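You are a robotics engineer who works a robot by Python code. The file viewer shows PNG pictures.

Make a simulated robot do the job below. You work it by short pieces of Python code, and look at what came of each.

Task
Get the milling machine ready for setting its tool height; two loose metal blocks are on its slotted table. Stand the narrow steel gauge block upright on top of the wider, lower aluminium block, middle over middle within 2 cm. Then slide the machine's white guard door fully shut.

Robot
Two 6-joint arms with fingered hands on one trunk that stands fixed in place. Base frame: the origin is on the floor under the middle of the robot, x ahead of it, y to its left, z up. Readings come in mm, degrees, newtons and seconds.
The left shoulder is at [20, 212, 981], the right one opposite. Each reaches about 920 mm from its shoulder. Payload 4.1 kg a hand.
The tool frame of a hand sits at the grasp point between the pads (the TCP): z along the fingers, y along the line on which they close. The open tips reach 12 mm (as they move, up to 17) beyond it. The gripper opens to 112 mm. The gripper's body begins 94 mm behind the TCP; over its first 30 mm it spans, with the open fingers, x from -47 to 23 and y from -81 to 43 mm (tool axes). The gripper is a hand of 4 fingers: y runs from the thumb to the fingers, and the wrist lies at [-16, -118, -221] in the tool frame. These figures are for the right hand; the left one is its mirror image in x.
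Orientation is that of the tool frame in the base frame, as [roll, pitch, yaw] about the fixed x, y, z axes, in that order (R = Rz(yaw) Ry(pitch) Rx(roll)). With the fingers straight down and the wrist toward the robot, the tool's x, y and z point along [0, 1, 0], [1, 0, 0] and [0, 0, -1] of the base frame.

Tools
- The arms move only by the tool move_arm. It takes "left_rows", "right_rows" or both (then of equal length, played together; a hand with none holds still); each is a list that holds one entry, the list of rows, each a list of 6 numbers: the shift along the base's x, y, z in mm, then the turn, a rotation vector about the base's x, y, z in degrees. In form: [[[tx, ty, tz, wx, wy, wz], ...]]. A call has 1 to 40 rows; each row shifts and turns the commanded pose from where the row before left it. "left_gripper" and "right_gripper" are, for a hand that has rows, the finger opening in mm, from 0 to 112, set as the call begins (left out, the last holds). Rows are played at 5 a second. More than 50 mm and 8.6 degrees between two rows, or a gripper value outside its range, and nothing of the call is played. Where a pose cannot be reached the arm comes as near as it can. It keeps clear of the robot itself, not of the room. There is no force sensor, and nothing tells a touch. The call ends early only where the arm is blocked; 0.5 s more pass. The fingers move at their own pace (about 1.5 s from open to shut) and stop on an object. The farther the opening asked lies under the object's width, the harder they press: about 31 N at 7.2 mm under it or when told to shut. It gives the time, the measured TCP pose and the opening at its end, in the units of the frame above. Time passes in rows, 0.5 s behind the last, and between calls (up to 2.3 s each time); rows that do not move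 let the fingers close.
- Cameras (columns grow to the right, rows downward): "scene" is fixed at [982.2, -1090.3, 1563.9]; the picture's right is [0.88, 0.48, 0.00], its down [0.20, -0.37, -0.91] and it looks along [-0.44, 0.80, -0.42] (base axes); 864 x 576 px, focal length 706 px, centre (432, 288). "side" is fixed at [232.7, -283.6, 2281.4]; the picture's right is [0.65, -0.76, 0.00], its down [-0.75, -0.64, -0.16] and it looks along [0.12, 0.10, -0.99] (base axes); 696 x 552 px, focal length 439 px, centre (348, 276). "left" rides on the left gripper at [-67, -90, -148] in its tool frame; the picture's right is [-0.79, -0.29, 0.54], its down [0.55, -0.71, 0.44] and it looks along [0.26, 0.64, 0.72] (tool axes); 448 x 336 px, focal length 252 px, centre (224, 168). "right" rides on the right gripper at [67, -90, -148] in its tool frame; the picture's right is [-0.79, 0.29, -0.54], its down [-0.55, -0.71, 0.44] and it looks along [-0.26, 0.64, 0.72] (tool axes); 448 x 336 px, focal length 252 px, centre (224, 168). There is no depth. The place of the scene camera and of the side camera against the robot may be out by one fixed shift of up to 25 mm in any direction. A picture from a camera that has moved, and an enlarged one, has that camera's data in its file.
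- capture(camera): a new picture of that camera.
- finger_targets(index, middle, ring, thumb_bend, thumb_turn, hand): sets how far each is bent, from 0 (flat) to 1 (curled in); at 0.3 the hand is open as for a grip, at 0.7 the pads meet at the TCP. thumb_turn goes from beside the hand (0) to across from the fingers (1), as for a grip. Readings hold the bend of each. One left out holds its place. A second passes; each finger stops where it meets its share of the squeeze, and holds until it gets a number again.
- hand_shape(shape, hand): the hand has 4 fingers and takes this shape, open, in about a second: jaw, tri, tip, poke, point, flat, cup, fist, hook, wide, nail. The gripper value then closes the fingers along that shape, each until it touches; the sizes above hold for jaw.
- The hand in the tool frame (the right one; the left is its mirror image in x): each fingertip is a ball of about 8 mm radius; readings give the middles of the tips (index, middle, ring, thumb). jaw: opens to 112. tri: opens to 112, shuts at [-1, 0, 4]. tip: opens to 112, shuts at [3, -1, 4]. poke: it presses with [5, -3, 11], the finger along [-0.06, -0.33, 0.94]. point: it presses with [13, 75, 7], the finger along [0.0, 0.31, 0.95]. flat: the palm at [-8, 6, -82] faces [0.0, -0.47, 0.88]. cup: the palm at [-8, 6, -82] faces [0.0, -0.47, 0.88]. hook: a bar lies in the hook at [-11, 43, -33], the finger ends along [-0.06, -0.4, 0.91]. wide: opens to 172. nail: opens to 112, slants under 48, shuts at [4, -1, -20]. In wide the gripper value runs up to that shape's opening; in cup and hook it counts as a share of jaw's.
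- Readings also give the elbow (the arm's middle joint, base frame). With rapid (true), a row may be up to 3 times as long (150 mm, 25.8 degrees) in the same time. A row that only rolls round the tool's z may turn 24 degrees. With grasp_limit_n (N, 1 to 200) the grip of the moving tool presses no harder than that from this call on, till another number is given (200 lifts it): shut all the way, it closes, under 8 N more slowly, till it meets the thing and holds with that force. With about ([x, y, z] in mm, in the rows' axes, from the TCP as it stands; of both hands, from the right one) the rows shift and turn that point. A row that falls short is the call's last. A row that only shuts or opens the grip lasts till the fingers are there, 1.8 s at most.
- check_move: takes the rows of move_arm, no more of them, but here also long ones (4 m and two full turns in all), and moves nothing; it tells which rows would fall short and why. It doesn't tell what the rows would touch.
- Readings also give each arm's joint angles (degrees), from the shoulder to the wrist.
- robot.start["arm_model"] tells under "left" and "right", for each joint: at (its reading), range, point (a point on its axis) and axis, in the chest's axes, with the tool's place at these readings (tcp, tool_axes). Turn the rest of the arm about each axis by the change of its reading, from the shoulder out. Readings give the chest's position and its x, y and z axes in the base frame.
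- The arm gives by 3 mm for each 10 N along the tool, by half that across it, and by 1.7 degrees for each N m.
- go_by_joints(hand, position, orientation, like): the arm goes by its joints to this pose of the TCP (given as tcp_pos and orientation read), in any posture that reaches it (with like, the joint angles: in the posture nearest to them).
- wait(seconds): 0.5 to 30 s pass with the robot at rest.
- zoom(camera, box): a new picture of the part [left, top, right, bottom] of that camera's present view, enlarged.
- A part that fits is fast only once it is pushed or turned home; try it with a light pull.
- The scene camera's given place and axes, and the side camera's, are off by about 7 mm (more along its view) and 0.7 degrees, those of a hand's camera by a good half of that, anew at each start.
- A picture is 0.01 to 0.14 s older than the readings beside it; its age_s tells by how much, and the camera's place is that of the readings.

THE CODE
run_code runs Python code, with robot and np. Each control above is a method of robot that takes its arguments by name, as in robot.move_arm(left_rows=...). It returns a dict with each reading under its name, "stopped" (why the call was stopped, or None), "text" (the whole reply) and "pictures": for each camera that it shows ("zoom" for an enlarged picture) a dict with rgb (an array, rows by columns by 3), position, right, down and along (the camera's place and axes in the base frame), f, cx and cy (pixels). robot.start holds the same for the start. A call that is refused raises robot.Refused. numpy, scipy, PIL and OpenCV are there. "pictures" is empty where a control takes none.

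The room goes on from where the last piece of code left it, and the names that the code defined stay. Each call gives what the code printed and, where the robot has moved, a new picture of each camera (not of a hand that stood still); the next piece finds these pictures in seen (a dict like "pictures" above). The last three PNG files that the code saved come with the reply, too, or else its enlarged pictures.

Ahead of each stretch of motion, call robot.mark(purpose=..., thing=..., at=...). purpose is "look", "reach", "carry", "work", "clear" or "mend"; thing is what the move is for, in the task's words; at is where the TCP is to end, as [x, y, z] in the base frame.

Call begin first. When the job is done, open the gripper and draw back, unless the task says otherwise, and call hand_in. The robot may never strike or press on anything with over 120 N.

Request:
begin()

```text
The code runs in /workdir/runs/start0.
time_s: 0.0
left_tcp_pos: [320.5, -10.5, 1250.0]
left_orientation: [179.9, 0.1, 64.0]
left_finger_gap: 111.2
left_shape: jaw
left_bend: [0.3, 0.3, 0.3, 0.3, 0.97]
left_fingertips: [[-11.8, 63.7, 4.3], [10.3, 63.8, 3.2], [34.4, 63.9, 0.2], [-0.6, -63.7, 2.0]]
left_joint angles: [-65.5, 7.2, 0.0, 88.2, -31.7, 73.7, 39.7]
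left_elbow: [58.3, 262.8, 1349.1]
right_tcp_pos: [346.6, -394.8, 1248.6]
right_orientation: [-180.0, 0.0, 63.8]
right_finger_gap: 111.3
right_shape: jaw
right_bend: [0.3, 0.3, 0.3, 0.3, 0.97]
right_fingertips: [[11.8, 63.0, 3.9], [-11.2, 63.9, 4.1], [-33.9, 63.9, 0.6], [0.0, -63.7, 2.8]]
right_joint angles: [-20.5, -12.7, 0.0, 90.0, -43.6, 80.1, 39.3]
right_elbow: [-25.0, -352.1, 1321.9]
chest position: [-0.1, 0.3, 981.3]
chest axes: [[1.0, 0.0, 0.0], [0.0, 1.0, 0.0], [0.0, 0.0, 1.0]]
at 0 s; pictures: scene, right, left, side
```

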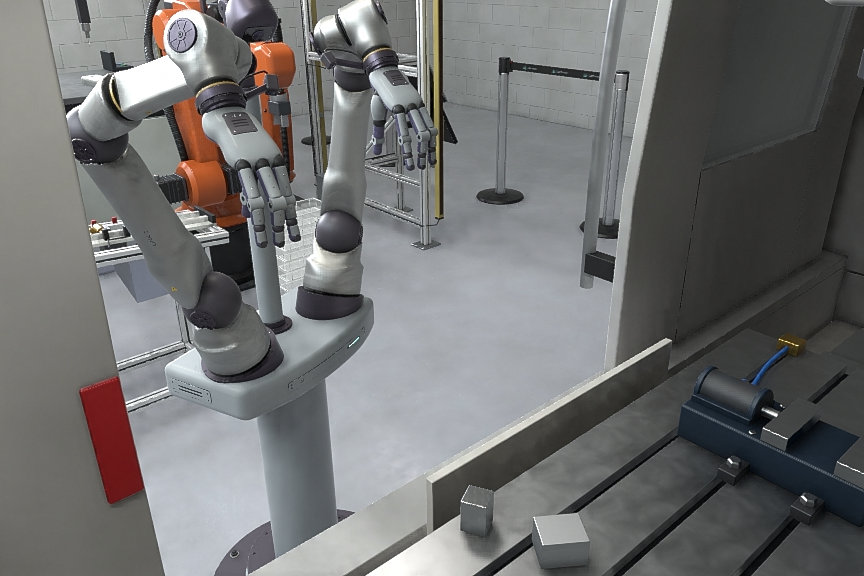

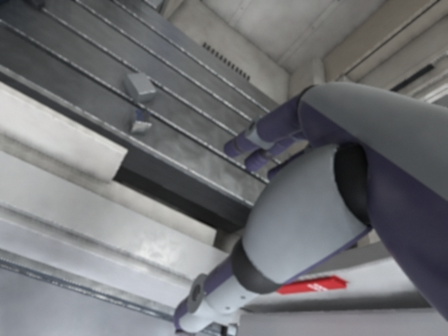

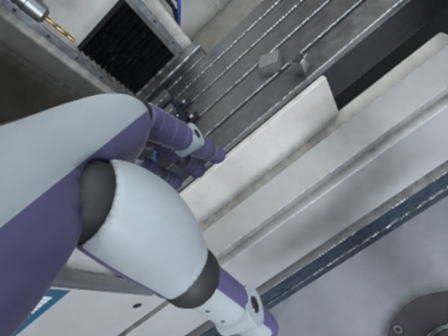

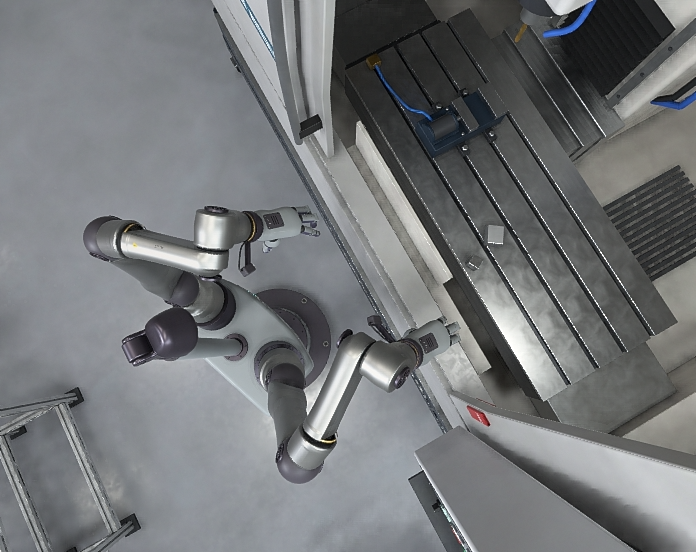

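```python
import numpy as np, json
from PIL import Image
S=robot.start
print(S.keys())
print(S['arm_model'])
for k,p in S['pictures'].items():
    print(k,{a:b for a,b in p.items() if a!='rgb'},p['rgb'].shape)
z1=robot.zoom(camera='scene',box=[440,460,614,576])
z2=robot.zoom(camera='side',box=[440,200,540,290])
z3=robot.zoom(camera='side',box=[200,0,400,200])
print(z1['text'])
```

```text
dict_keys(['stopped', 'text', 'time_s', 'left_tcp_pos', 'left_orientation', 'left_finger_gap', 'left_shape', 'left_bend', 'left_fingertips', 'left_joint angles', 'left_elbow', 'right_tcp_pos', 'right_orientation', 'right_finger_gap', 'right_shape', 'right_bend', 'right_fingertips', 'right_joint angles', 'right_elbow', 'chest position', 'chest axes', 'pictures', 'arm_model'])
{'left': {'at': [-65.5, 7.25, 0.0, 88.2, -31.65, 73.66, 39.65], 'range': [[-129.0, 129.0], [-84.0, 118.0], [0.0, 0.0], [2.0, 147.0], [-164.0, 164.0], [-115.0, 115.0], [-172.0, 172.0]], 'point': [[20.0, 156.6, -151.4], [20.0, 211.9, 0.0], [25.8, 237.9, 108.5], [54.4, 266.0, 368.5], [92.9, 196.1, 423.4], [221.5, 56.7, 489.8], [259.5, 38.2, 434.0]], 'axis': [[0.0, 0.3429, 0.9394], [0.91, 0.3895, -0.1422], [0.0, 0.0, 0.0], [0.91, 0.3895, -0.1422], [-0.4128, 0.8835, -0.2215], [0.7953, 0.4681, 0.3852], [-0.5422, 0.265, 0.7974]], 'slides': [False, False, False, False, False, False, False], 'tcp': [320.9, -10.2, 268.7], 'tool_axes': [[0.4392, 0.8984, 0.0001], [0.8984, -0.4392, 0.0021], [0.002, -0.0008, -1.0]]}, 'right': {'at': [-20.47, -12.67, 0.0, 90.04, -43.56, 80.12, 39.26], 'range': [[-129.0, 129.0], [-84.0, 118.0], [0.0, 0.0], [2.0, 147.0], [-164.0, 164.0], [-115.0, 115.0], [-172.0, 172.0]], 'point': [[20.0, -156.6, -151.4], [20.0, -211.9, 0.0], [-2.9, -257.3, 99.4], [-23.3, -354.4, 343.1], [51.4, -347.1, 404.4], [233.0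, -357.6, 489.8], [270.8, -376.2, 433.9]], 'axis': [[0.0, 0.3429, -0.9394], [-0.3497, 0.8801, 0.3213], [0.0, 0.0, 0.0], [-0.3497, 0.8801, 0.3213], [0.9142, 0.2456, 0.3225], [-0.1122, 0.9178, -0.3808], [0.5406, -0.2652, -0.7984]], 'slides': [False, False, False, False, False, False, False], 'tcp': [346.5, -394.9, 268.5], 'tool_axes': [[0.4408, 0.8976, 0.0003], [0.8976, -0.4408, 0.0004], [0.0005, 0.0001, -1.0]]}}
scene {'position': array([  982.2, -1090.3,  1563.9]), 'right': array([0.8779, 0.4788, 0.    ]), 'down': array([ 0.1991, -0.3652, -0.9094]), 'along': array([-0.4354,  0.7984, -0.4159]), 'f': 705.6, 'cx': 432.0, 'cy': 288.0, 'age_s': 0.023} (576, 864, 3)
right {'position': array([ 295.4, -295.4, 1396.8]), 'right': array([-0.092 , -0.837 ,  0.5393]), 'down': array([-0.8813, -0.1837, -0.4354]), 'along': array([ 0.4636, -0.5153, -0.7208]), 'f': 252.0, 'cx': 224.0, 'cy': 168.0, 'age_s': 0.032} (336, 448, 3)
left {'position': array([ 209.8,  -30.9, 1395.1]), 'right': array([-0.6051, -0.5865, -0.5383]), 'down': array([-0.3948,  0.8082, -0.4368]), 'along': array([ 0.6913, -0.0518, -0.7208]), 'f': 252.0, 'cx': 224.0, 'cy': 168.0, 'age_s': 0.041} (336, 448, 3)
side {'position': array([ 232.7, -283.6, 2281.4]), 'right': array([ 0.6452, -0.764 ,  0.    ]), 'down': array([-0.7546, -0.6372, -0.1567]), 'along': array([ 0.1197,  0.1011, -0.9877]), 'f': 438.9, 'cx': 348.0, 'cy': 276.0, 'age_s': 0.03} (552, 696, 3)
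4.97 times; it has an f, cx and cy of its own
at 0 s; pictures: 002_zoom.png, 003_zoom.png, 004_zoom.png
```

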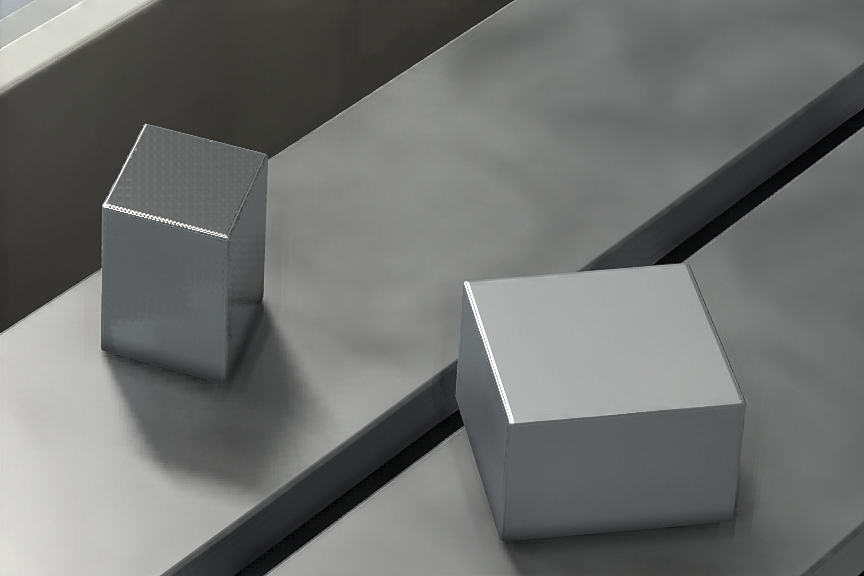

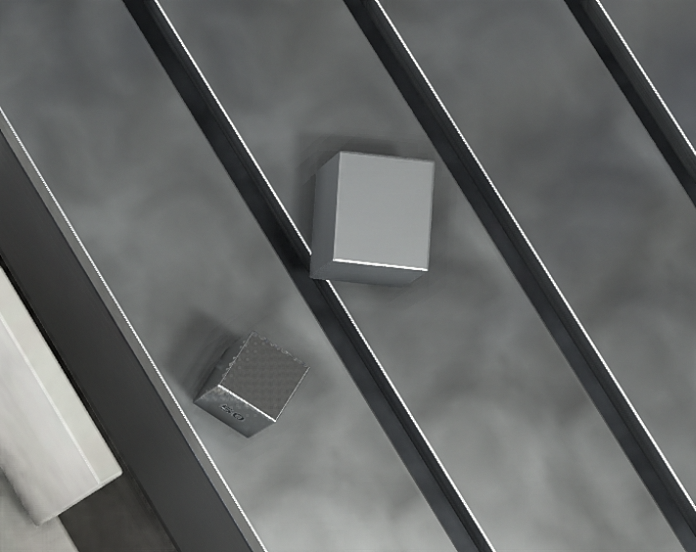

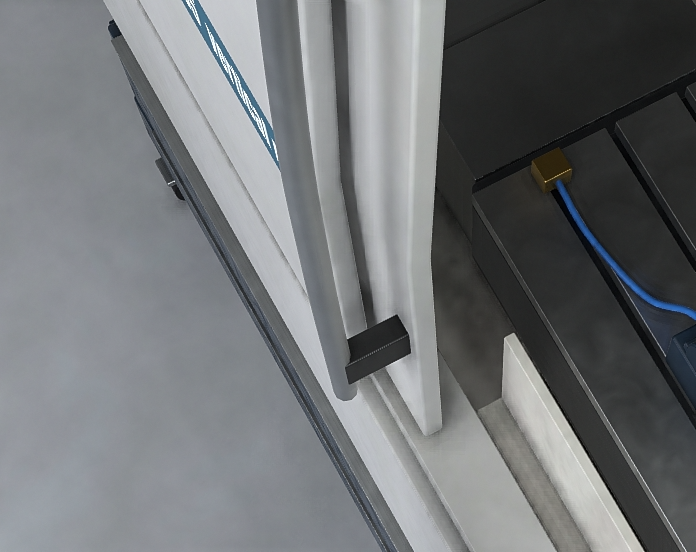

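```python
def ray(p,u,v):
    d=p['right']*(u-p['cx'])/p['f']+p['down']*(v-p['cy'])/p['f']+p['along']
    return np.array(p['position'],float),d/np.linalg.norm(d)
def tri(*obs):
    A=np.zeros((3,3));b=np.zeros(3);rs=[]
    for p,u,v in obs:
        o,d=ray(p,u,v);M=np.eye(3)-np.outer(d,d);A+=M;b+=M@o;rs.append((o,M))
    x=np.linalg.solve(A,b)
    return x,[round(float(np.linalg.norm(M@(x-o))),1) for o,M in rs]
def onz(p,u,v,z):
    o,d=ray(p,u,v);return o+d*(z-o[2])/d[2]
def proj(p,x):
    r=np.array(x,float)-p['position']
    zc=r@p['along']
    return np.array([p['cx']+p['f']*(r@p['right'])/zc,p['cy']+p['f']*(r@p['down'])/zc])
np.set_printoptions(precision=1,suppress=True)
a=z1['pictures']['zoom'];b=z2['pictures']['zoom']
print({k:v for k,v in a.items() if k!='rgb'})
print({k:v for k,v in b.items() if k!='rgb'})
# gauge top
ga=[(146,124),(267,154),(228,237),(104,206)]
gb=[(252,333),(308,368),(275,421),(218,385)]
for s in range(4):
    print(s,[ (tri((a,*ga[i]),(b,*gb[(i+s)%4]))) for i in range(4)])
aa=[(466,281),(688,264),(744,403),(511,423)]
ab=[(340,152),(434,160),(428,270),(333,260)]
for s in range(4):
    print(s,[ (tri((a,*aa[i]),(b,*ab[(i+s)%4]))) for i in range(4)])
z4=robot.zoom(camera='scene',box=[520,0,760,320])
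z5=robot.zoom(camera='side',box=[400,330,600,530])
z6=robot.zoom(camera='scene',box=[0,300,400,576])
```

```text
{'position': array([  982.2, -1090.3,  1563.9]), 'right': array([0.9, 0.5, 0. ]), 'down': array([ 0.2, -0.4, -0.9]), 'along': array([-0.4,  0.8, -0.4]), 'f': 3503.6, 'cx': -39.7, 'cy': -854.1, 'age_s': 0.023}
{'position': array([ 232.7, -283.6, 2281.4]), 'right': array([ 0.6, -0.8,  0. ]), 'down': array([-0.8, -0.6, -0.2]), 'along': array([ 0.1,  0.1, -1. ]), 'f': 2692.0, 'cx': -522.9, 'cy': 466.1, 'age_s': 0.03}
0 [(array([ 685.7, -411.5,  946.2]), [16.1, 16.1]), (array([ 706.4, -431.5,  952.7]), [5.7, 5.7]), (array([ 691. , -435.5,  920. ]), [12.6, 12.6]), (array([ 669.5, -414.8,  912.1]), [10.4, 10.4])]
1 [(array([ 689.8, -437.7,  964.6]), [8.4, 8.4]), (array([ 690.7, -429.6,  941.1]), [19.9, 19.9]), (array([ 687.2, -407.6,  898.5]), [4.9, 4.9]), (array([ 685.7, -418.1,  926.6]), [24.3, 24.3])]
2 [(array([ 674. , -435.4,  952.3]), [5.4, 5.4]), (array([ 687. , -401.7,  920.4]), [12.6, 12.6]), (array([ 703.3, -410.7,  912.4]), [9.4, 9.4]), (array([ 689.9, -444.3,  945.6]), [16.2, 16.2])]
3 [(array([ 669.7, -408.3,  932.8]), [2.3, 2.3]), (array([ 702.8, -404.6,  933.1]), [1.6, 1.6]), (array([ 706.9, -437.7,  932.6]), [1.8, 1.8]), (array([ 673.9, -441.9,  932.3]), [2.3, 2.3])]
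0 [(array([ 784.1, -395.7,  929. ]), [29.4, 29.4]), (array([ 822.3, -418.7,  959.4]), [3.3, 3.3]), (array([ 817.5, -442.6,  924.2]), [26.2, 26.2]), (array([ 779. , -417.3,  885.6]), [1.2, 1.2])]
1 [(array([ 796.2, -431.9,  963.5]), [29.7, 29.7]), (array([ 801.3, -439.1,  958.4]), [24.1, 24.1]), (array([ 807. , -404.4,  886. ]), [28.4, 28.4]), (array([ 800.3, -398.6,  890.7]), [29.6, 29.6])]
2 [(array([ 775.9, -450.5,  958.9]), [2.3, 2.3]), (array([ 790.2, -401.7,  923.2]), [26.2, 26.2]), (array([ 829.2, -383.5,  886.5]), [0.0, 0.0]), (array([ 811.8, -435.6,  928.3]), [29.9, 29.9])]
3 [(array([ 763.5, -413.9,  923.8]), [1.8, 1.8]), (array([ 811.6, -381.5,  924.4]), [1.5, 1.5]), (array([ 839.2, -421.6,  924.5]), [1.9, 1.9]), (array([ 790.9, -454.6,  923.7]), [1.8, 1.8])]
at 0 s; pictures: 005_zoom.png, 006_zoom.png, 007_zoom.png
```

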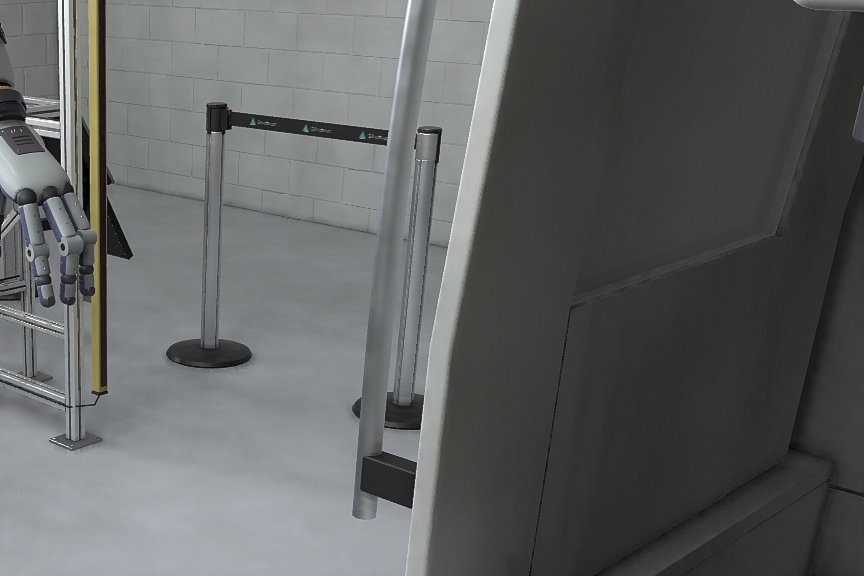

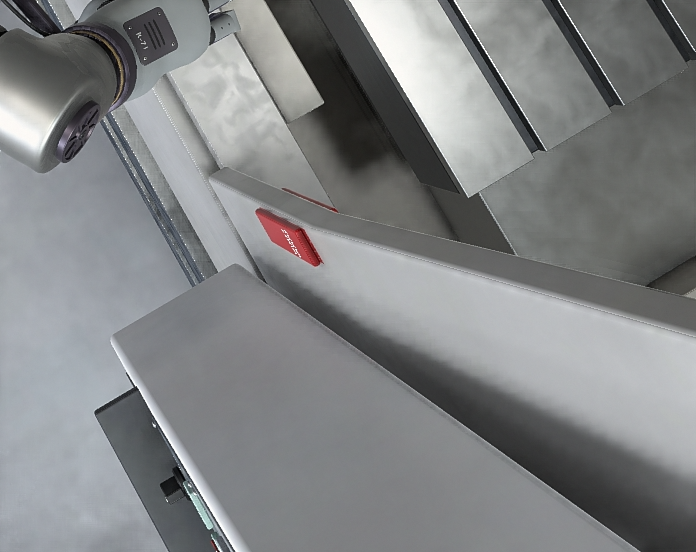

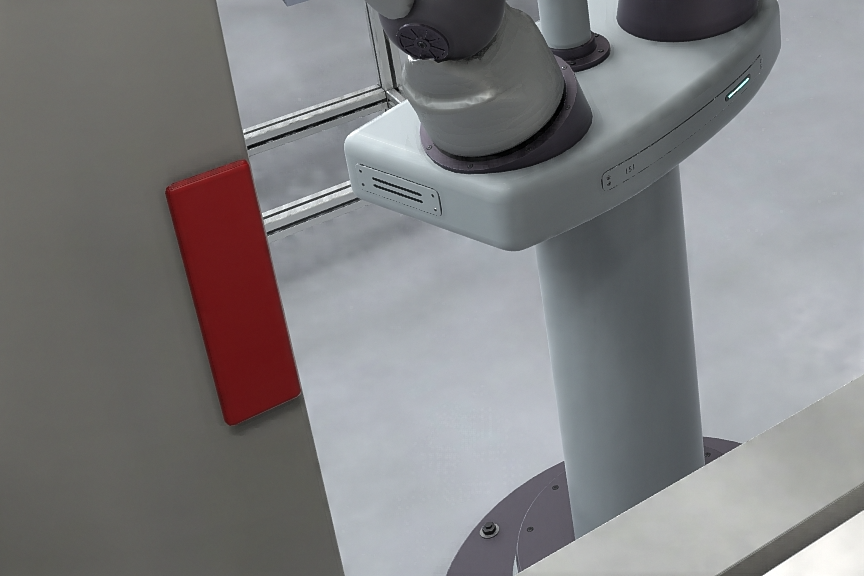

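```python
zr=robot.zoom(camera='right',box=[100,60,190,150])
zl=robot.zoom(camera='left',box=[240,25,330,100])
zr=zr['pictures']['zoom'];zl=zl['pictures']['zoom']
print(zr['rgb'].shape,zl['rgb'].shape)
G=[(669.7,-408.3,932.8),(702.8,-404.6,933.1),(706.9,-437.7,932.6),(673.9,-441.9,932.3)]
A=[(763.5,-413.9,923.8),(811.6,-381.5,924.4),(839.2,-421.6,924.5),(790.9,-454.6,923.7)]
for p in (zr,zl):
    print([proj(p,x) for x in G],[proj(p,x) for x in A])
```

```text
(336, 448, 3) (336, 448, 3)
[array([202.8, 225.2]), array([200.3, 180.6]), array([253.2, 192. ]), array([257.6, 235.5])] [array([216.5, 122.3]), array([171.9,  51.3]), array([234. ,  44.9]), array([277.5, 112.8])]
[array([273.8, 161.4]), array([226.9, 160.3]), array([252.8, 118.2]), array([300.5, 117.2])] [array([168.6, 150.4]), array([ 89.2, 180.3]), array([ 95.1, 130.9]), array([173.5,  99.4])]
at 0 s; pictures: 008_zoom.png, 009_zoom.png
```

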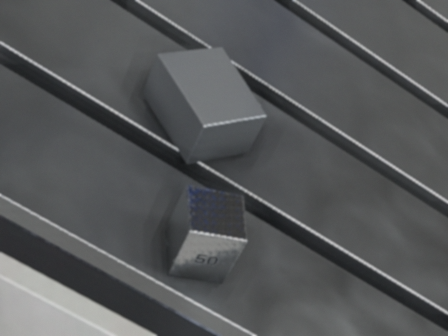

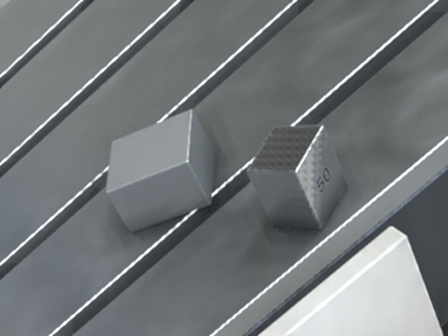

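```python
from scipy.spatial.transform import Rotation as Rot
from PIL import ImageDraw
def RR(o): return Rot.from_euler('xyz',o,degrees=True).as_matrix()
def tips(S,h):
    return np.array(S[h+'_tcp_pos'])+np.array(S[h+'_fingertips'])@RR(S[h+'_orientation']).T
def show(p,pts,name,scale=1,r=3):
    im=Image.fromarray(p['rgb']).convert('RGB')
    if scale!=1: im=im.resize((im.width*scale,im.height*scale),Image.BICUBIC)
    d=ImageDraw.Draw(im)
    for i,x in enumerate(pts):
        u,v=proj(p,x)*scale
        d.ellipse([u-r,v-r,u+r,v+r],outline=(255,0,0)); d.text((u+5,v-5),str(i),fill=(255,255,0))
    im.save(name)
gr=[(190,229),(188,186),(243,195),(246,239)]
gl=[(296,169),(249,168),(274,127),(324,125)]
ar=[(204,126),(158,55),(222,48),(266,116)]
al=[(189,161),(107,194),(112,141),(192,110)]
for i in range(4): print(tri((zr,*gr[i]),(zl,*gl[i])),G[i])
for i in range(4): print(tri((zr,*ar[i]),(zl,*al[i])),A[i])
s1=robot.zoom(camera='scene',box=[200,140,380,260])['pictures']['zoom']
s2=robot.zoom(camera='scene',box=[330,70,480,180])['pictures']['zoom']
s3=robot.zoom(camera='side',box=[240,180,340,270])['pictures']['zoom']
show(s1,tips(S,'right'),'a.png');show(s2,tips(S,'left'),'b.png');show(s3,tips(S,'left'),'c.png')
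print(tips(S,'right'),tips(S,'left'))
```

```text
(array([ 650.8, -399.7,  941. ]), [5.6, 5.6]) (669.7, -408.3, 932.8)
(array([ 682.3, -396.3,  940.9]), [5.2, 5.2]) (702.8, -404.6, 933.1)
(array([ 689.8, -430. ,  937.8]), [5.9, 5.9]) (706.9, -437.7, 932.6)
(array([ 655. , -432.8,  940. ]), [6.1, 6.1]) (673.9, -441.9, 932.3)
(array([ 743. , -405. ,  929.7]), [5.9, 5.9]) (763.5, -413.9, 923.8)
(array([ 792.9, -373.2,  926.9]), [5.7, 5.7]) (811.6, -381.5, 924.4)
(array([ 817.4, -412.1,  930.5]), [5.2, 5.2]) (839.2, -421.6, 924.5)
(array([ 770.8, -444.8,  929.1]), [5.6, 5.6]) (790.9, -454.6, 923.7)
[[ 408.3 -412.  1244.7]
 [ 399.  -433.1 1244.5]
 [ 389.  -453.4 1248. ]
 [ 289.4 -366.7 1245.8]] [[ 372.6  -49.  1245.8]
 [ 382.4  -29.2 1246.9]
 [ 393.    -7.6 1249.9]
 [ 263.    16.9 1247.9]]
at 0 s; pictures: a.png, b.png, c.png
```

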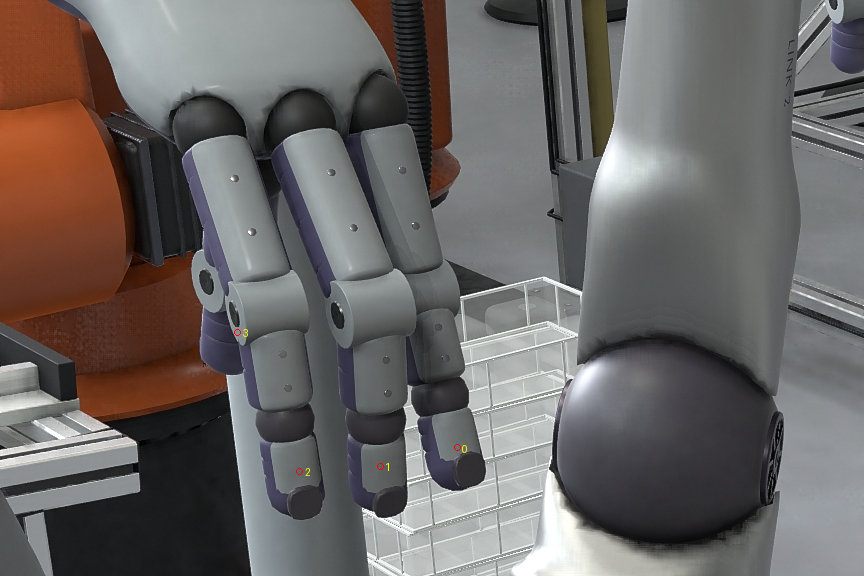

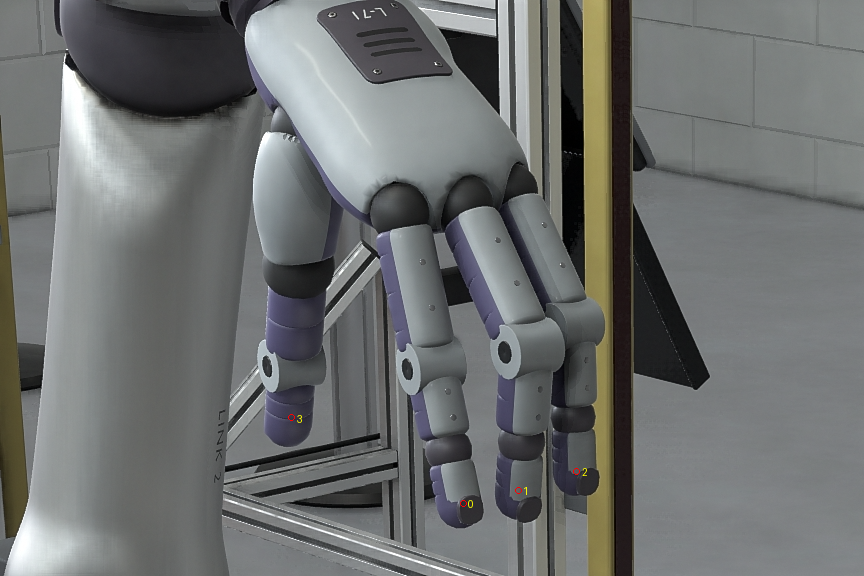

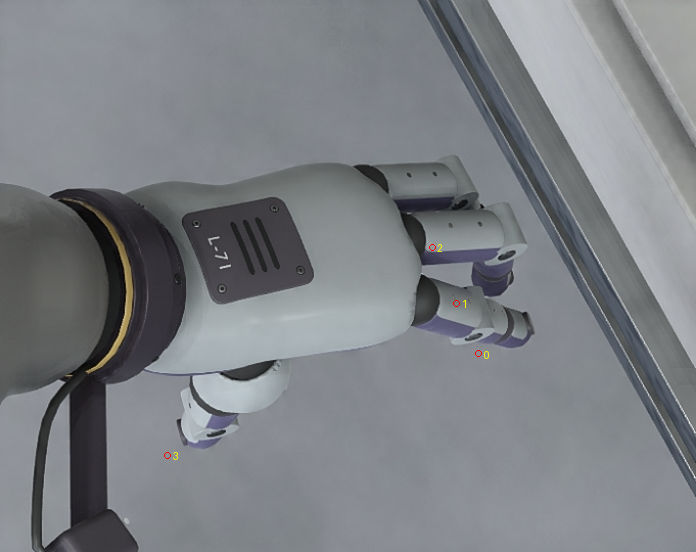

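```python
s4=robot.zoom(camera='side',box=[380,290,480,380])['pictures']['zoom']
show(s4,tips(S,'right'),'a.png')
s5=robot.zoom(camera='side',box=[250,60,366,170])['pictures']['zoom']
s6=robot.zoom(camera='scene',box=[550,210,730,400])['pictures']['zoom']
Image.fromarray(s5['rgb']).save('b.png');Image.fromarray(s6['rgb']).save('c.png')
```

```text
at 0 s; pictures: a.png, b.png, c.png
```

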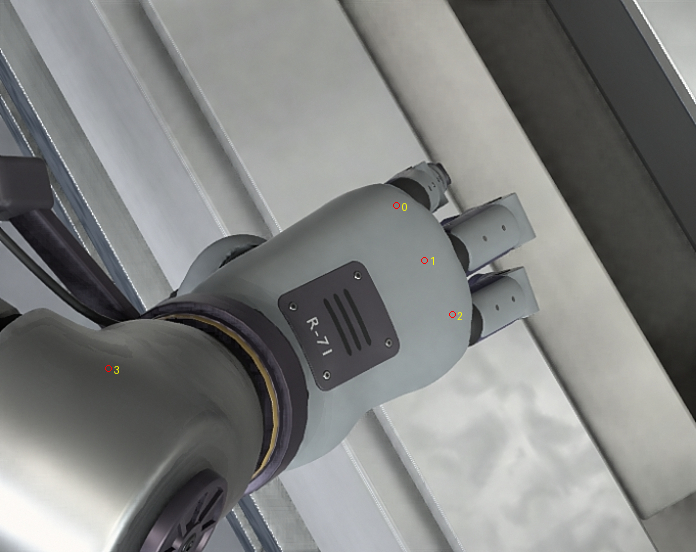

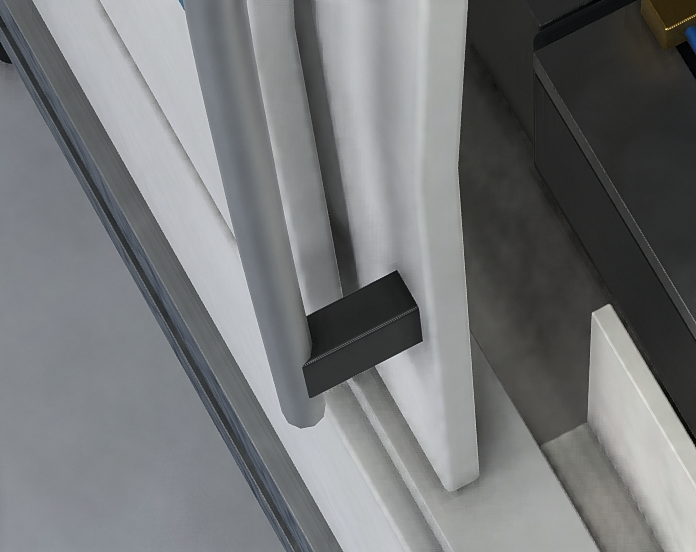

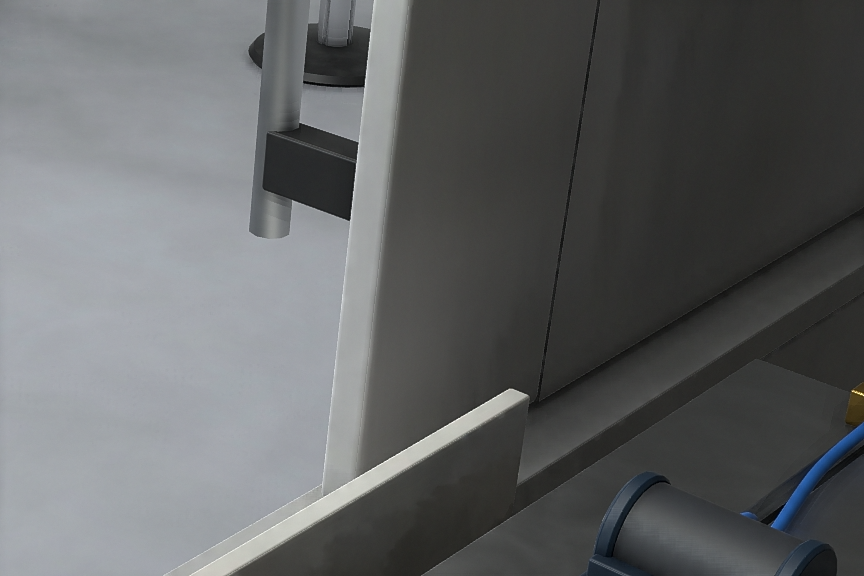

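```python
from scipy.optimize import least_squares
TR=tips(S,'right');TL=tips(S,'left')
known=[('scene',s1,(451,462),TR[0]),('scene',s1,(376,489),TR[1]),('scene',s1,(289,492),TR[2]),('scene',s1,(225,350),TR[3]),
('scene',s2,(456,504),TL[0]),('scene',s2,(519,499),TL[1]),('scene',s2,(575,473),TL[2]),('scene',s2,(288,423),TL[3]),
('side',s3,(512,328),TL[0]),('side',s3,(492,276),TL[1]),('side',s3,(200,430),TL[3]),('side',s4,(428,181),TR[0])]
pts={}
for i in range(4):
    pts['g%d'%i]=[('scene',a,ga[i]),('side',b,gb[(i+3)%4]),('right',zr,gr[i]),('left',zl,gl[i])]
    pts['a%d'%i]=[('scene',a,aa[i]),('side',b,ab[(i+3)%4]),('right',zr,ar[i]),('left',zl,al[i])]
pts['pl_far_out']=[('side',s5,(592,313)),('scene',s6,(511,389))]
pts['pl_far_in']=[('side',s5,(609,304)),('scene',s6,(529,396))]
pts['pl_near_in']=[('side',b,(122,473)),('left',zl,(393,227)),('scene',S['pictures']['scene'],(432.5,481))]
pts['br_top']=[('side',s5,(303,366)),('scene',s6,(267,133))]
pts['br_bot']=[('side',s5,(310,397)),('scene',s6,(264,189))]
pts['h_bot']=[('side',s5,(303,412)),('scene',s6,(269,231))]
pts['g_bot3']=[('scene',a,(101,349)),('side',b,(248,437)),('right',zr,(222,282)),('left',zl,(348,182))]
pts['a_bot0']=[('scene',a,(456,396)),('side',b,(310,277)),('right',zr,(187,164)),('left',zl,(211,203))]
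cams=['scene','side','right','left']
def corr(p,cam,x):
    i=cams.index(cam); dp=x[3+6*i:6+6*i]; dr=x[6+6*i:9+6*i]
    q=dict(p); B=np.array([p['right'],p['down'],p['along']]).T
    R=B@Rot.from_rotvec(np.radians(dr)).as_matrix()
    q['position']=np.array(p['position'])+B@dp+(x[:3] if i<2 else 0)
    q['right'],q['down'],q['along']=R.T
    return q
def fit():
    names=list(pts)
    x0=np.concatenate([np.zeros(27)]+[tri(*[(p,*uv) for c,p,uv in pts[n]])[0] for n in names])
    def res(x):
        r=list(x[:3]/12)
        for i in range(4):
            s=1 if i<2 else .55
            r+=list(x[3+6*i:6+6*i]/(s*np.array([4,4,7])))+list(x[6+6*i:9+6*i]/(.4*s))
        for c,p,uv,X in known:
            q=corr(p,c,x); d=np.linalg.norm(X-q['position'])
            r+=list((proj(q,X)-uv)*d/p['f']/1.5)
        for j,n in enumerate(names):
            X=x[27+3*j:30+3*j]
            for c,p,uv in pts[n]:
                q=corr(p,c,x); d=np.linalg.norm(X-q['position'])
                r+=list((proj(q,X)-uv)*d/p['f']/(0.7 if c in cams[:2] else 1.3))
        P={n:x[27+3*j:30+3*j] for j,n in enumerate(names)}
        for k in 'ga':
            for i in range(3): r.append((P[k+str(i)][2]-P[k+str(i+1)][2])/.3)
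        r.append((P['pl_far_in'][2]-P['pl_near_in'][2])/.5)
        r.append((P['g_bot3'][2]-P['a_bot0'][2])/.5)
        return np.array(r)
    o=least_squares(res,x0)
    C=np.linalg.inv(o.jac.T@o.jac);sd=np.sqrt(np.diag(C))
    P={n:o.x[27+3*j:30+3*j] for j,n in enumerate(names)}
    print('cost',o.cost,len(o.fun),len(o.x)); print(o.x[:3]); print(np.round(o.x[3:27].reshape(4,6),2).tolist())
    for j,n in enumerate(names): print(n,P[n],sd[27+3*j:30+3*j])
    return o.x[:27],P
X,P=fit()
```

```text
cost 24.343592675712696 165 75
[-10.8   6.4  -0.9]
[[3.42, -1.37, 3.6, -0.06, 0.05, 0.61], [-0.4, 4.22, 0.62, -0.05, -0.02, -0.32], [-0.22, 2.71, 0.47, -0.24, -0.01, -0.06], [-2.28, -0.27, 4.59, 0.03, -0.28, 0.03]]
g0 [ 657.9 -401.8  931.6] [1.5 1.3 1.8]
a0 [ 751.4 -407.2  921.2] [1.7 1.4 2.1]
g1 [ 690.8 -398.2  931.6] [1.5 1.3 1.8]
a1 [ 799.6 -374.4  921.1] [1.8 1.4 2.1]
g2 [ 694.9 -431.1  931.5] [1.6 1.3 1.8]
a2 [ 827.3 -414.7  921.2] [1.9 1.5 2.1]
g3 [ 661.8 -435.3  931.5] [1.5 1.3 1.9]
a3 [ 778.9 -447.6  921.2] [1.8 1.4 2.1]
pl_far_out [798.5 176.9 907.4] [1.8 2.4 2.2]
pl_far_in [810.5 172.2 907.8] [1.8 2.4 1.9]
pl_near_in [ 596.8 -393.9  907.9] [1.4 1.3 1.9]
br_top [ 608.9  250.3 1021. ] [1.4 2.2 1.7]
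br_bot [609.6 250.9 979.5] [1.4 2.3 1.8]
h_bot [611.2 263.2 942.7] [1.5 2.5 1.9]
g_bot3 [ 661.7 -435.7  883. ] [1.6 1.4 2.1]
a_bot0 [ 751.  -407.4  882.9] [1.7 1.4 2.1]
at 0 s; pictures: none, as the robot has not moved
```

```python
C=lambda p,c: corr(p,c,X)
sc=C(S['pictures']['scene'],'scene'); sd=C(S['pictures']['side'],'side')
e=P['pl_far_in']-P['pl_near_in'];e[2]=0;e/=np.linalg.norm(e);n=np.array([e[1],-e[0],0]);M=np.array([n,e,[0,0,1]])
print(np.degrees(np.arctan2(n[1],n[0])))
for k,v in P.items(): print(k,M@v)
# slot direction
bb=C(b,'side')
for uv in [((156,0),(494,550)),((376,0),(695,512)),((0,107),(266,551))]:
    p0,p1=[onz(bb,*q,882.5) for q in uv]; d=p0-p1; print(np.degrees(np.arctan2(d[1],d[0]))-90, M@p0,M@p1)
for u,v in [(420,60),(470,60),(500,190),(520,250),(630,350),(660,335),(540,400)]: print((u,v),M@onz(sd,u,v,882.5))
Image.fromarray(S['pictures']['scene']['rgb']).resize((1728,1152),Image.BICUBIC).save('a.png')
Image.fromarray(S['pictures']['side']['rgb']).resize((1392,1104),Image.BICUBIC).save('b.png')
s7=robot.zoom(camera='side',box=[410,360,526,452])['pictures']['zoom']
Image.fromarray(s7['rgb']).save('c.png')
```

```text
-20.684317050767437
g0 [ 757.4 -143.6  931.6]
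a0 [ 846.8 -115.5  921.2]
g1 [ 786.9 -128.6  931.6]
a1 [880.3 -67.9 921.1]
g2 [ 802.4 -157.9  931.5]
a2 [920.5 -95.8 921.2]
g3 [ 772.9 -173.5  931.5]
a3 [ 886.8 -143.7  921.2]
pl_far_out [684.5 447.5 907.4]
pl_far_in [697.4 447.4 907.8]
pl_near_in [ 697.4 -157.7  907.9]
br_top [ 481.3  449.3 1021. ]
br_bot [481.7 450.1 979.5]
h_bot [478.8 462.1 942.7]
g_bot3 [ 772.9 -173.9  883. ]
a_bot0 [ 846.5 -115.8  882.9]
-20.634353464059387 [854.1  55.1 882.5] [ 854.4 -286.6  882.5]
-20.834641135933893 [958.2  -2.2 882.5] [ 957.4 -320.3  882.5]
-20.72758799442832 [749.9  44.2 882.5] [ 749.7 -229.6  882.5]
(420, 60) [998.6 556.5 882.5]
(470, 60) [1151.6  472.4  882.5]
(500, 190) [992.4  18.6 882.5]
(520, 250) [ 941.5 -186.1  882.5]
(630, 350) [1072.3 -624.1  882.5]
(660, 335) [1181.9 -631.1  882.5]
(540, 400) [ 742.3 -616.2  882.5]
at 0 s; pictures: a.png, b.png, c.png
```

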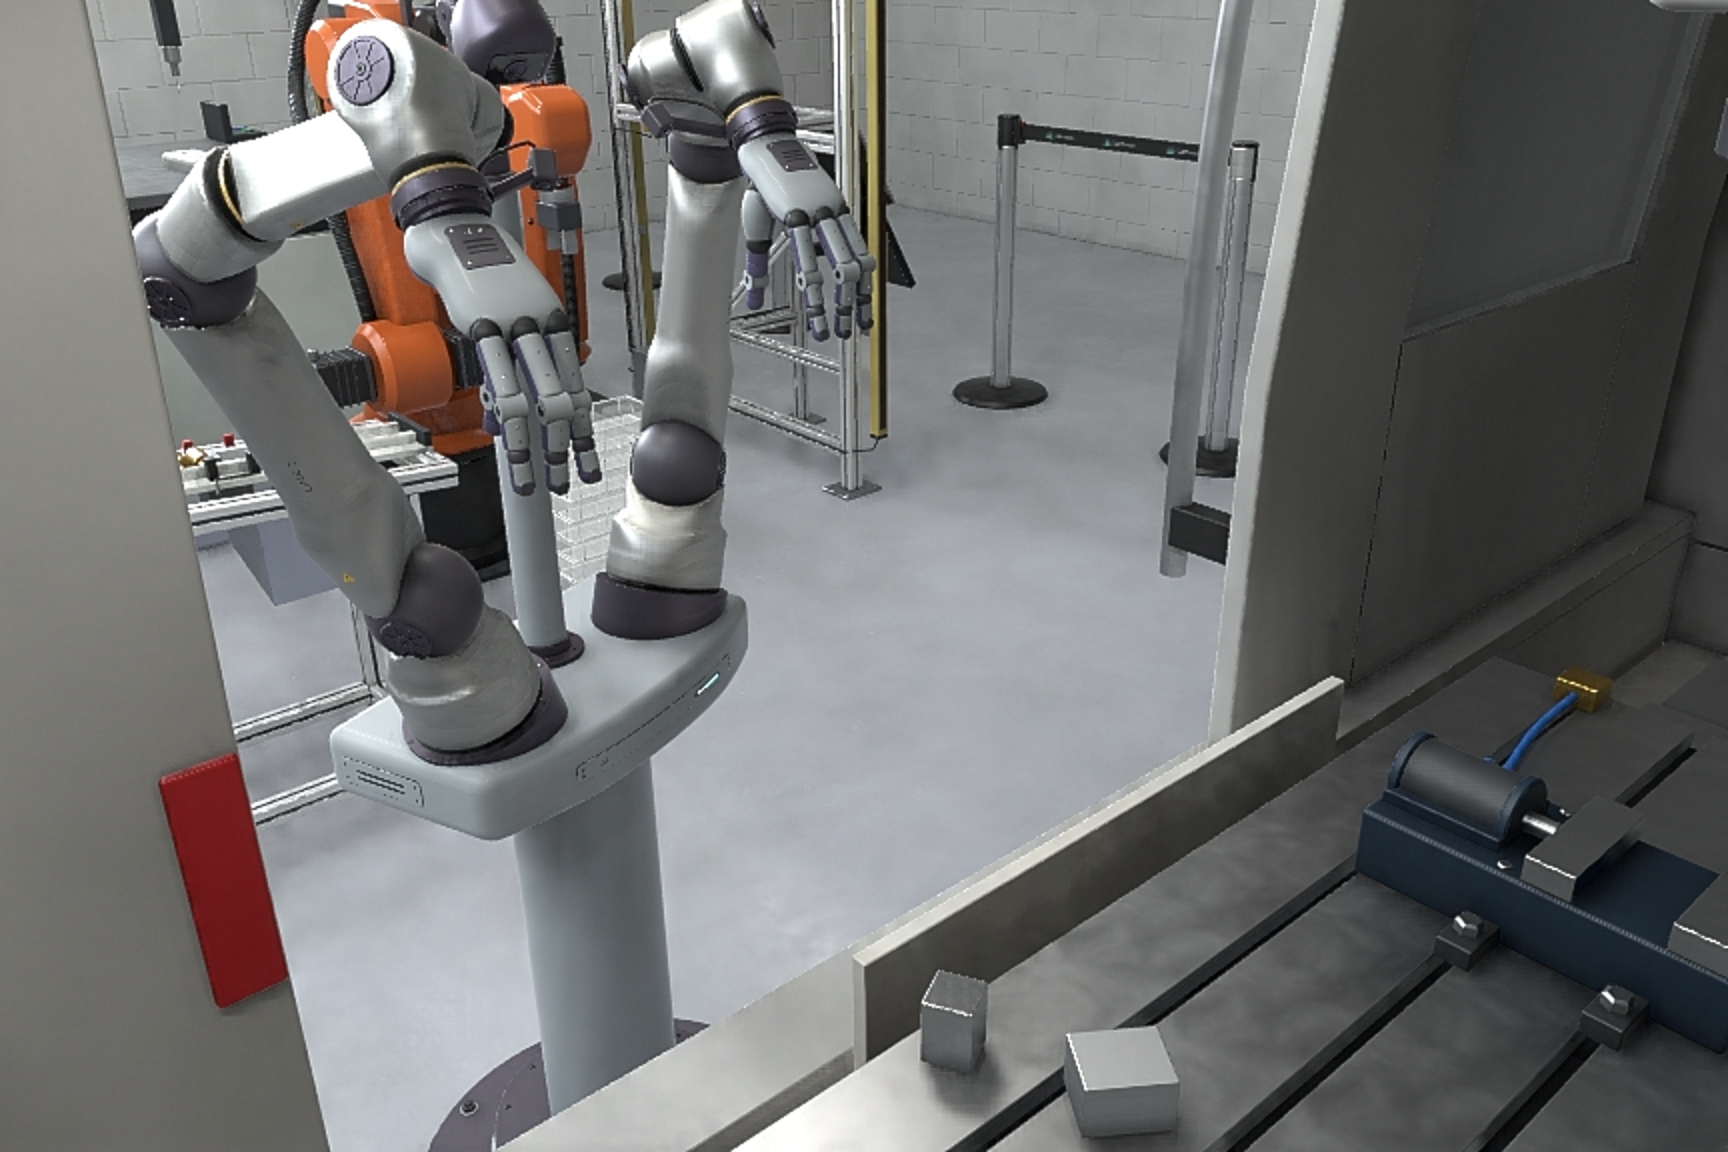

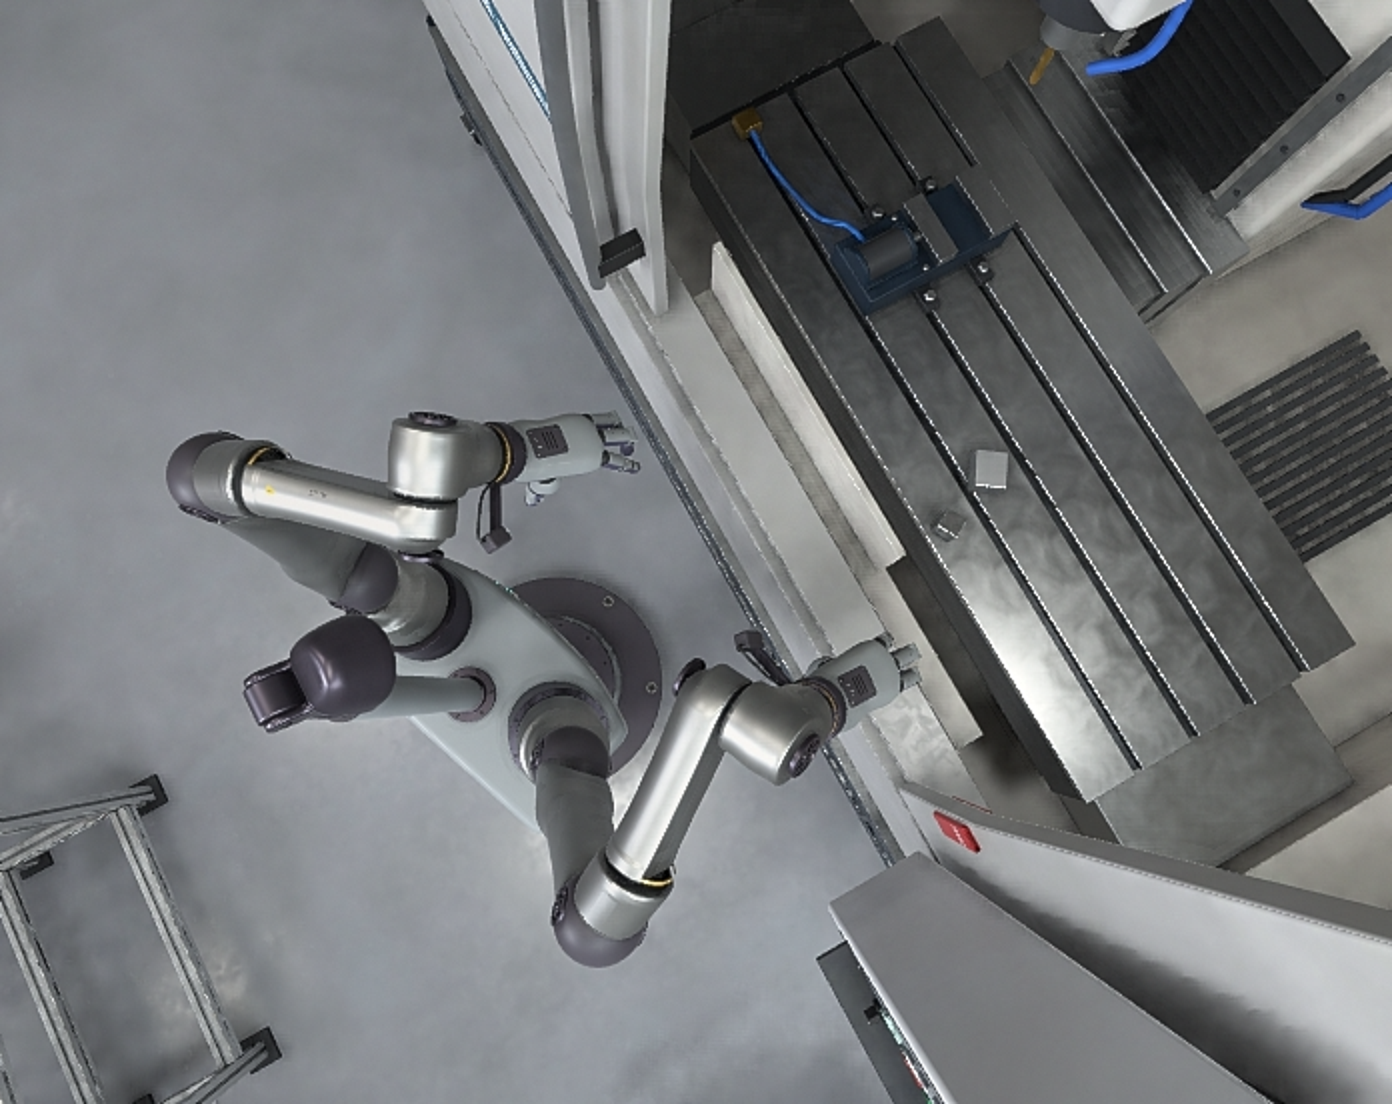

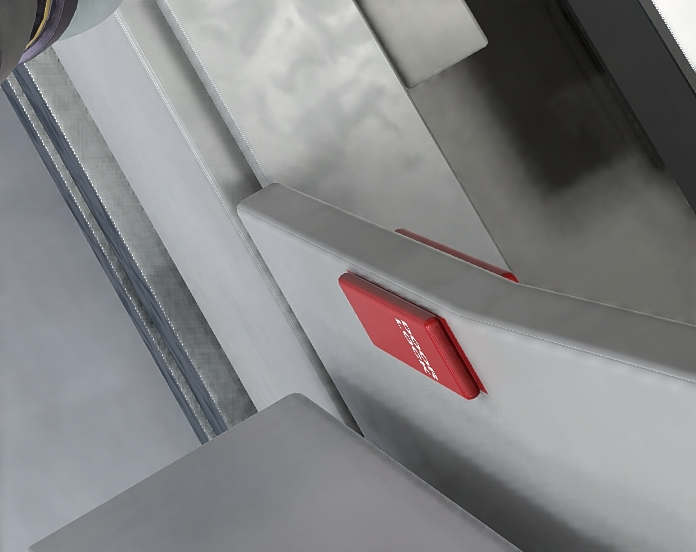

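```python
def onpl(p,u,v,nv,c):
    o,d=ray(p,u,v); return o+d*(c-o@nv)/(d@nv)
z4p=C(z4['pictures']['zoom'],'scene');z3p=C(z3['pictures']['zoom'],'side');z5p=C(z5['pictures']['zoom'],'side');z6p=C(z6['pictures']['zoom'],'scene')
s5c=C(s5,'side');s6c=C(s6,'scene');s7c=C(s7,'side')
def edges(img,row,u0,u1):
    g=img[row,u0:u1].astype(float).mean(1); d=np.abs(np.diff(g)); 
    return [(u0+i+1,int(d[i])) for i in range(1,len(d)-1) if d[i]>5 and d[i]>=d[i-1] and d[i]>=d[i+1]]
for r in (5,60,170,230,290,350,440,505): print(r,edges(z4p['rgb'],r,335,530))
print('handle scene')
for uv in [(422,3),(413,60),(399,170),(381,290),(376,350),(370,440),(365,512)]: print(uv,M@onpl(z4p,*uv,e,462))
print('handle side')
for uv in [(278,0),(287,90),(298,180),(318,280),(343,385)]: print(uv,M@onpl(z3p,*uv,e,462))
print('bracket at door', M@onpl(s5c,417,306,e,449.5), M@onpl(s5c,397,270,np.array([0,0,1]),1021))
for ee in (405,415,425):
    print(ee,'door edge scene',[M@onpl(z4p,*uv,e,ee) for uv in [(494,0),(431,345),(407,570)]])
    print(ee,'door edge side',[M@onpl(s5c,*uv,e,ee) for uv in [(424,0),(418,180),(445,485)]],[M@onpl(s5c,*uv,e,ee) for uv in [(468,0),(459,170),(479,476)]])
```

```text
5 [(407, 51), (411, 43), (421, 12), (436, 19), (451, 6), (493, 98), (495, 26), (516, 17), (518, 39), (520, 19)]
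60 [(383, 7), (399, 34), (402, 33), (411, 7), (413, 8), (427, 5), (430, 17), (483, 66), (506, 36), (508, 21)]
170 [(343, 10), (353, 15), (355, 18), (362, 7), (365, 10), (368, 25), (372, 7), (374, 10), (387, 11), (394, 7), (396, 6), (411, 24), (415, 30), (418, 33), (421, 53), (426, 8), (434, 52), (437, 47), (462, 87), (464, 25), (482, 12), (484, 16), (486, 34), (488, 20)]
230 [(351, 9), (353, 8), (355, 18), (360, 12), (366, 13), (369, 10), (377, 6), (380, 7), (404, 5), (409, 43), (412, 36), (415, 59), (421, 6), (428, 45), (430, 56), (451, 87), (453, 20), (473, 37), (475, 19)]
290 [(371, 11), (374, 5), (403, 32), (406, 39), (409, 77), (422, 49), (425, 21), (440, 89), (461, 13), (463, 28)]
350 [(366, 34), (391, 15), (397, 27), (401, 20), (403, 50), (416, 44), (419, 35), (429, 48), (431, 14), (447, 10), (450, 27), (453, 22)]
440 [(358, 50), (383, 46), (420, 38), (439, 17), (441, 24)]
505 [(353, 67), (361, 8), (377, 41), (397, 6), (399, 7), (401, 62), (404, 14), (413, 102), (432, 20), (434, 16)]
handle scene
(422, 3) [ 494.1  462.  1499.8]
(413, 60) [ 489.8  462.  1446.8]
(399, 170) [ 485.   462.  1338.9]
(381, 290) [ 475.9  462.  1210.6]
(376, 350) [ 476.3  462.  1143.2]
(370, 440) [ 479.   462.  1037.5]
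(365, 512) [481.  462.  948.1]
handle side
(278, 0) [ 497.2  462.  1523.6]
(287, 90) [ 489.3  462.  1438.9]
(298, 180) [ 481.4  462.  1334.5]
(318, 280) [ 477.9  462.  1181.7]
(343, 385) [477.6 462.  960.1]
bracket at door [ 560.7  449.5 1023.6] [ 561.7  477.6 1021. ]
405 door edge scene [array([ 610.1,  405. , 1507.5]), array([ 583.5,  405. , 1184.6]), array([583.7, 405. , 930.4])]
405 door edge side [array([ 563.3,  405. , 1368.5]), array([ 551.2,  405. , 1232.5]), array([547.9, 405. , 866.5])] [array([ 585.4,  405. , 1353.4]), array([ 574.8,  405. , 1223.1]), array([573.7, 405. , 853.3])]
415 door edge scene [array([ 603.8,  415. , 1507. ]), array([ 576.9,  415. , 1181. ]), array([577.1, 415. , 924.5])]
415 door edge side [array([ 567.7,  415. , 1353. ]), array([ 555.4,  415. , 1214.7]), array([552. , 415. , 842.5])] [array([ 590.2,  415. , 1337.7]), array([ 579.4,  415. , 1205.2]), array([578.3, 415. , 829.1])]
425 door edge scene [array([ 597.4,  425. , 1506.5]), array([ 570.3,  425. , 1177.5]), array([570.5, 425. , 918.6])]
425 door edge side [array([ 572.1,  425. , 1337.6]), array([ 559.6,  425. , 1197. ]), array([556.2, 425. , 818.5])] [array([ 595.,  425., 1322.]), array([ 584. ,  425. , 1187.2]), array([582.8, 425. , 804.9])]
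at 0 s; pictures: none, as the robot has not moved
```

```python
for nn in (558,564):
    print(nn,'right panel outer',[M@onpl(s7c,*uv,n,nn) for uv in [(238,205),(470,320),(695,380)]],[M@onpl(z5p,*uv,n,nn) for uv in [(695,338)]])
    print(nn,'right panel inner',[M@onpl(s7c,*uv,n,nn+26) for uv in [(275,183),(520,282),(695,322)]])
    print(nn,'scene inner edge',[M@onpl(z6p,*uv,n,nn+26) for uv in [(216,0),(250,170),(344,575)]])
    print(nn,'door',[M@onpl(s5c,*uv,n,nn) for uv in [(418,180),(445,485)]])
# control box
for z in (900,1000,1100,1200,1300,1400,1500,1600,1700): print(z,[M@onz(z5p,*uv,z) for uv in [(236,264),(111,338),(640,551),(95,412)]])
print('sill',[M@onz(sd,*uv,800) for uv in [(333,157),(450,392),(412,310),(385,310),(375,310)]])
r1=robot.zoom(camera='right',box=[200,180,448,336])
r2=robot.zoom(camera='left',box=[0,180,224,336])
r3=robot.zoom(camera='side',box=[380,400,580,552])
```

```text
558 right panel outer [array([ 558. , -537.3,  534.1]), array([ 558. , -539.9, 1001.8]), array([ 558. , -513.2, 1300.5])] [array([ 558. , -484.4, 1669.1])]
558 right panel inner [array([ 584. , -534.6,  546.2]), array([ 584. , -532.1, 1018. ]), array([ 584. , -514.2, 1244.3])]
558 scene inner edge [array([ 584. , -496. , 1256.7]), array([ 584. , -498.1, 1160.8]), array([ 584. , -497. ,  879.5])]
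558 door [array([ 558. ,  421.1, 1203.9]), array([558. , 429.4, 808. ])]
564 right panel outer [array([ 564. , -545.7,  493. ]), array([ 564. , -548.3,  971.8]), array([ 564. , -520.9, 1277.5])] [array([ 564. , -491.4, 1654.7])]
564 right panel inner [array([ 590. , -542. ,  509.2]), array([ 590. , -539.6,  991. ]), array([ 590. , -521.2, 1222.2])]
564 scene inner edge [array([ 590. , -497.5, 1259.3]), array([ 590. , -499.5, 1164.2]), array([ 590. , -498.4,  885.3])]
564 door [array([ 564. ,  435.3, 1178.6]), array([564. , 443.8, 773.3])]
900 [array([ 483. , -556.7,  900. ]), array([ 324.4, -557.4,  900. ]), array([  706.5, -1012.2,   900. ]), array([ 271.3, -614.6,  900. ])]
1000 [array([ 469.9, -529.7, 1000. ]), array([ 322.9, -530.4, 1000. ]), array([ 677.2, -952.1, 1000. ]), array([ 273.7, -583.4, 1000. ])]
1100 [array([ 456.9, -502.7, 1100. ]), array([ 321.4, -503.3, 1100. ]), array([ 648. , -892.1, 1100. ]), array([ 276. , -552.2, 1100. ])]
1200 [array([ 443.9, -475.7, 1200. ]), array([ 319.8, -476.3, 1200. ]), array([ 618.7, -832.1, 1200. ]), array([ 278.3, -521. , 1200. ])]
1300 [array([ 430.8, -448.7, 1300. ]), array([ 318.3, -449.2, 1300. ]), array([ 589.5, -772.1, 1300. ]), array([ 280.6, -489.8, 1300. ])]
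1400 [array([ 417.8, -421.7, 1400. ]), array([ 316.7, -422.2, 1400. ]), array([ 560.3, -712. , 1400. ]), array([ 282.9, -458.6, 1400. ])]
1500 [array([ 404.8, -394.7, 1500. ]), array([ 315.2, -395.1, 1500. ]), array([ 531., -652., 1500.]), array([ 285.2, -427.4, 1500. ])]
1600 [array([ 391.7, -367.7, 1600. ]), array([ 313.7, -368. , 1600. ]), array([ 501.8, -592. , 1600. ]), array([ 287.5, -396.2, 1600. ])]
1700 [array([ 378.7, -340.7, 1700. ]), array([ 312.1, -341. , 1700. ]), array([ 472.6, -531.9, 1700. ]), array([ 289.8, -365. , 1700. ])]
sill [array([576.5, 421.9, 800. ]), array([ 523.7, -478.1,  800. ]), array([ 549.4, -185.7,  800. ]), array([ 469.7, -141.9,  800. ]), array([ 440.2, -125.6,  800. ])]
at 0 s; pictures: 017_zoom.png, 018_zoom.png, 019_zoom.png
```

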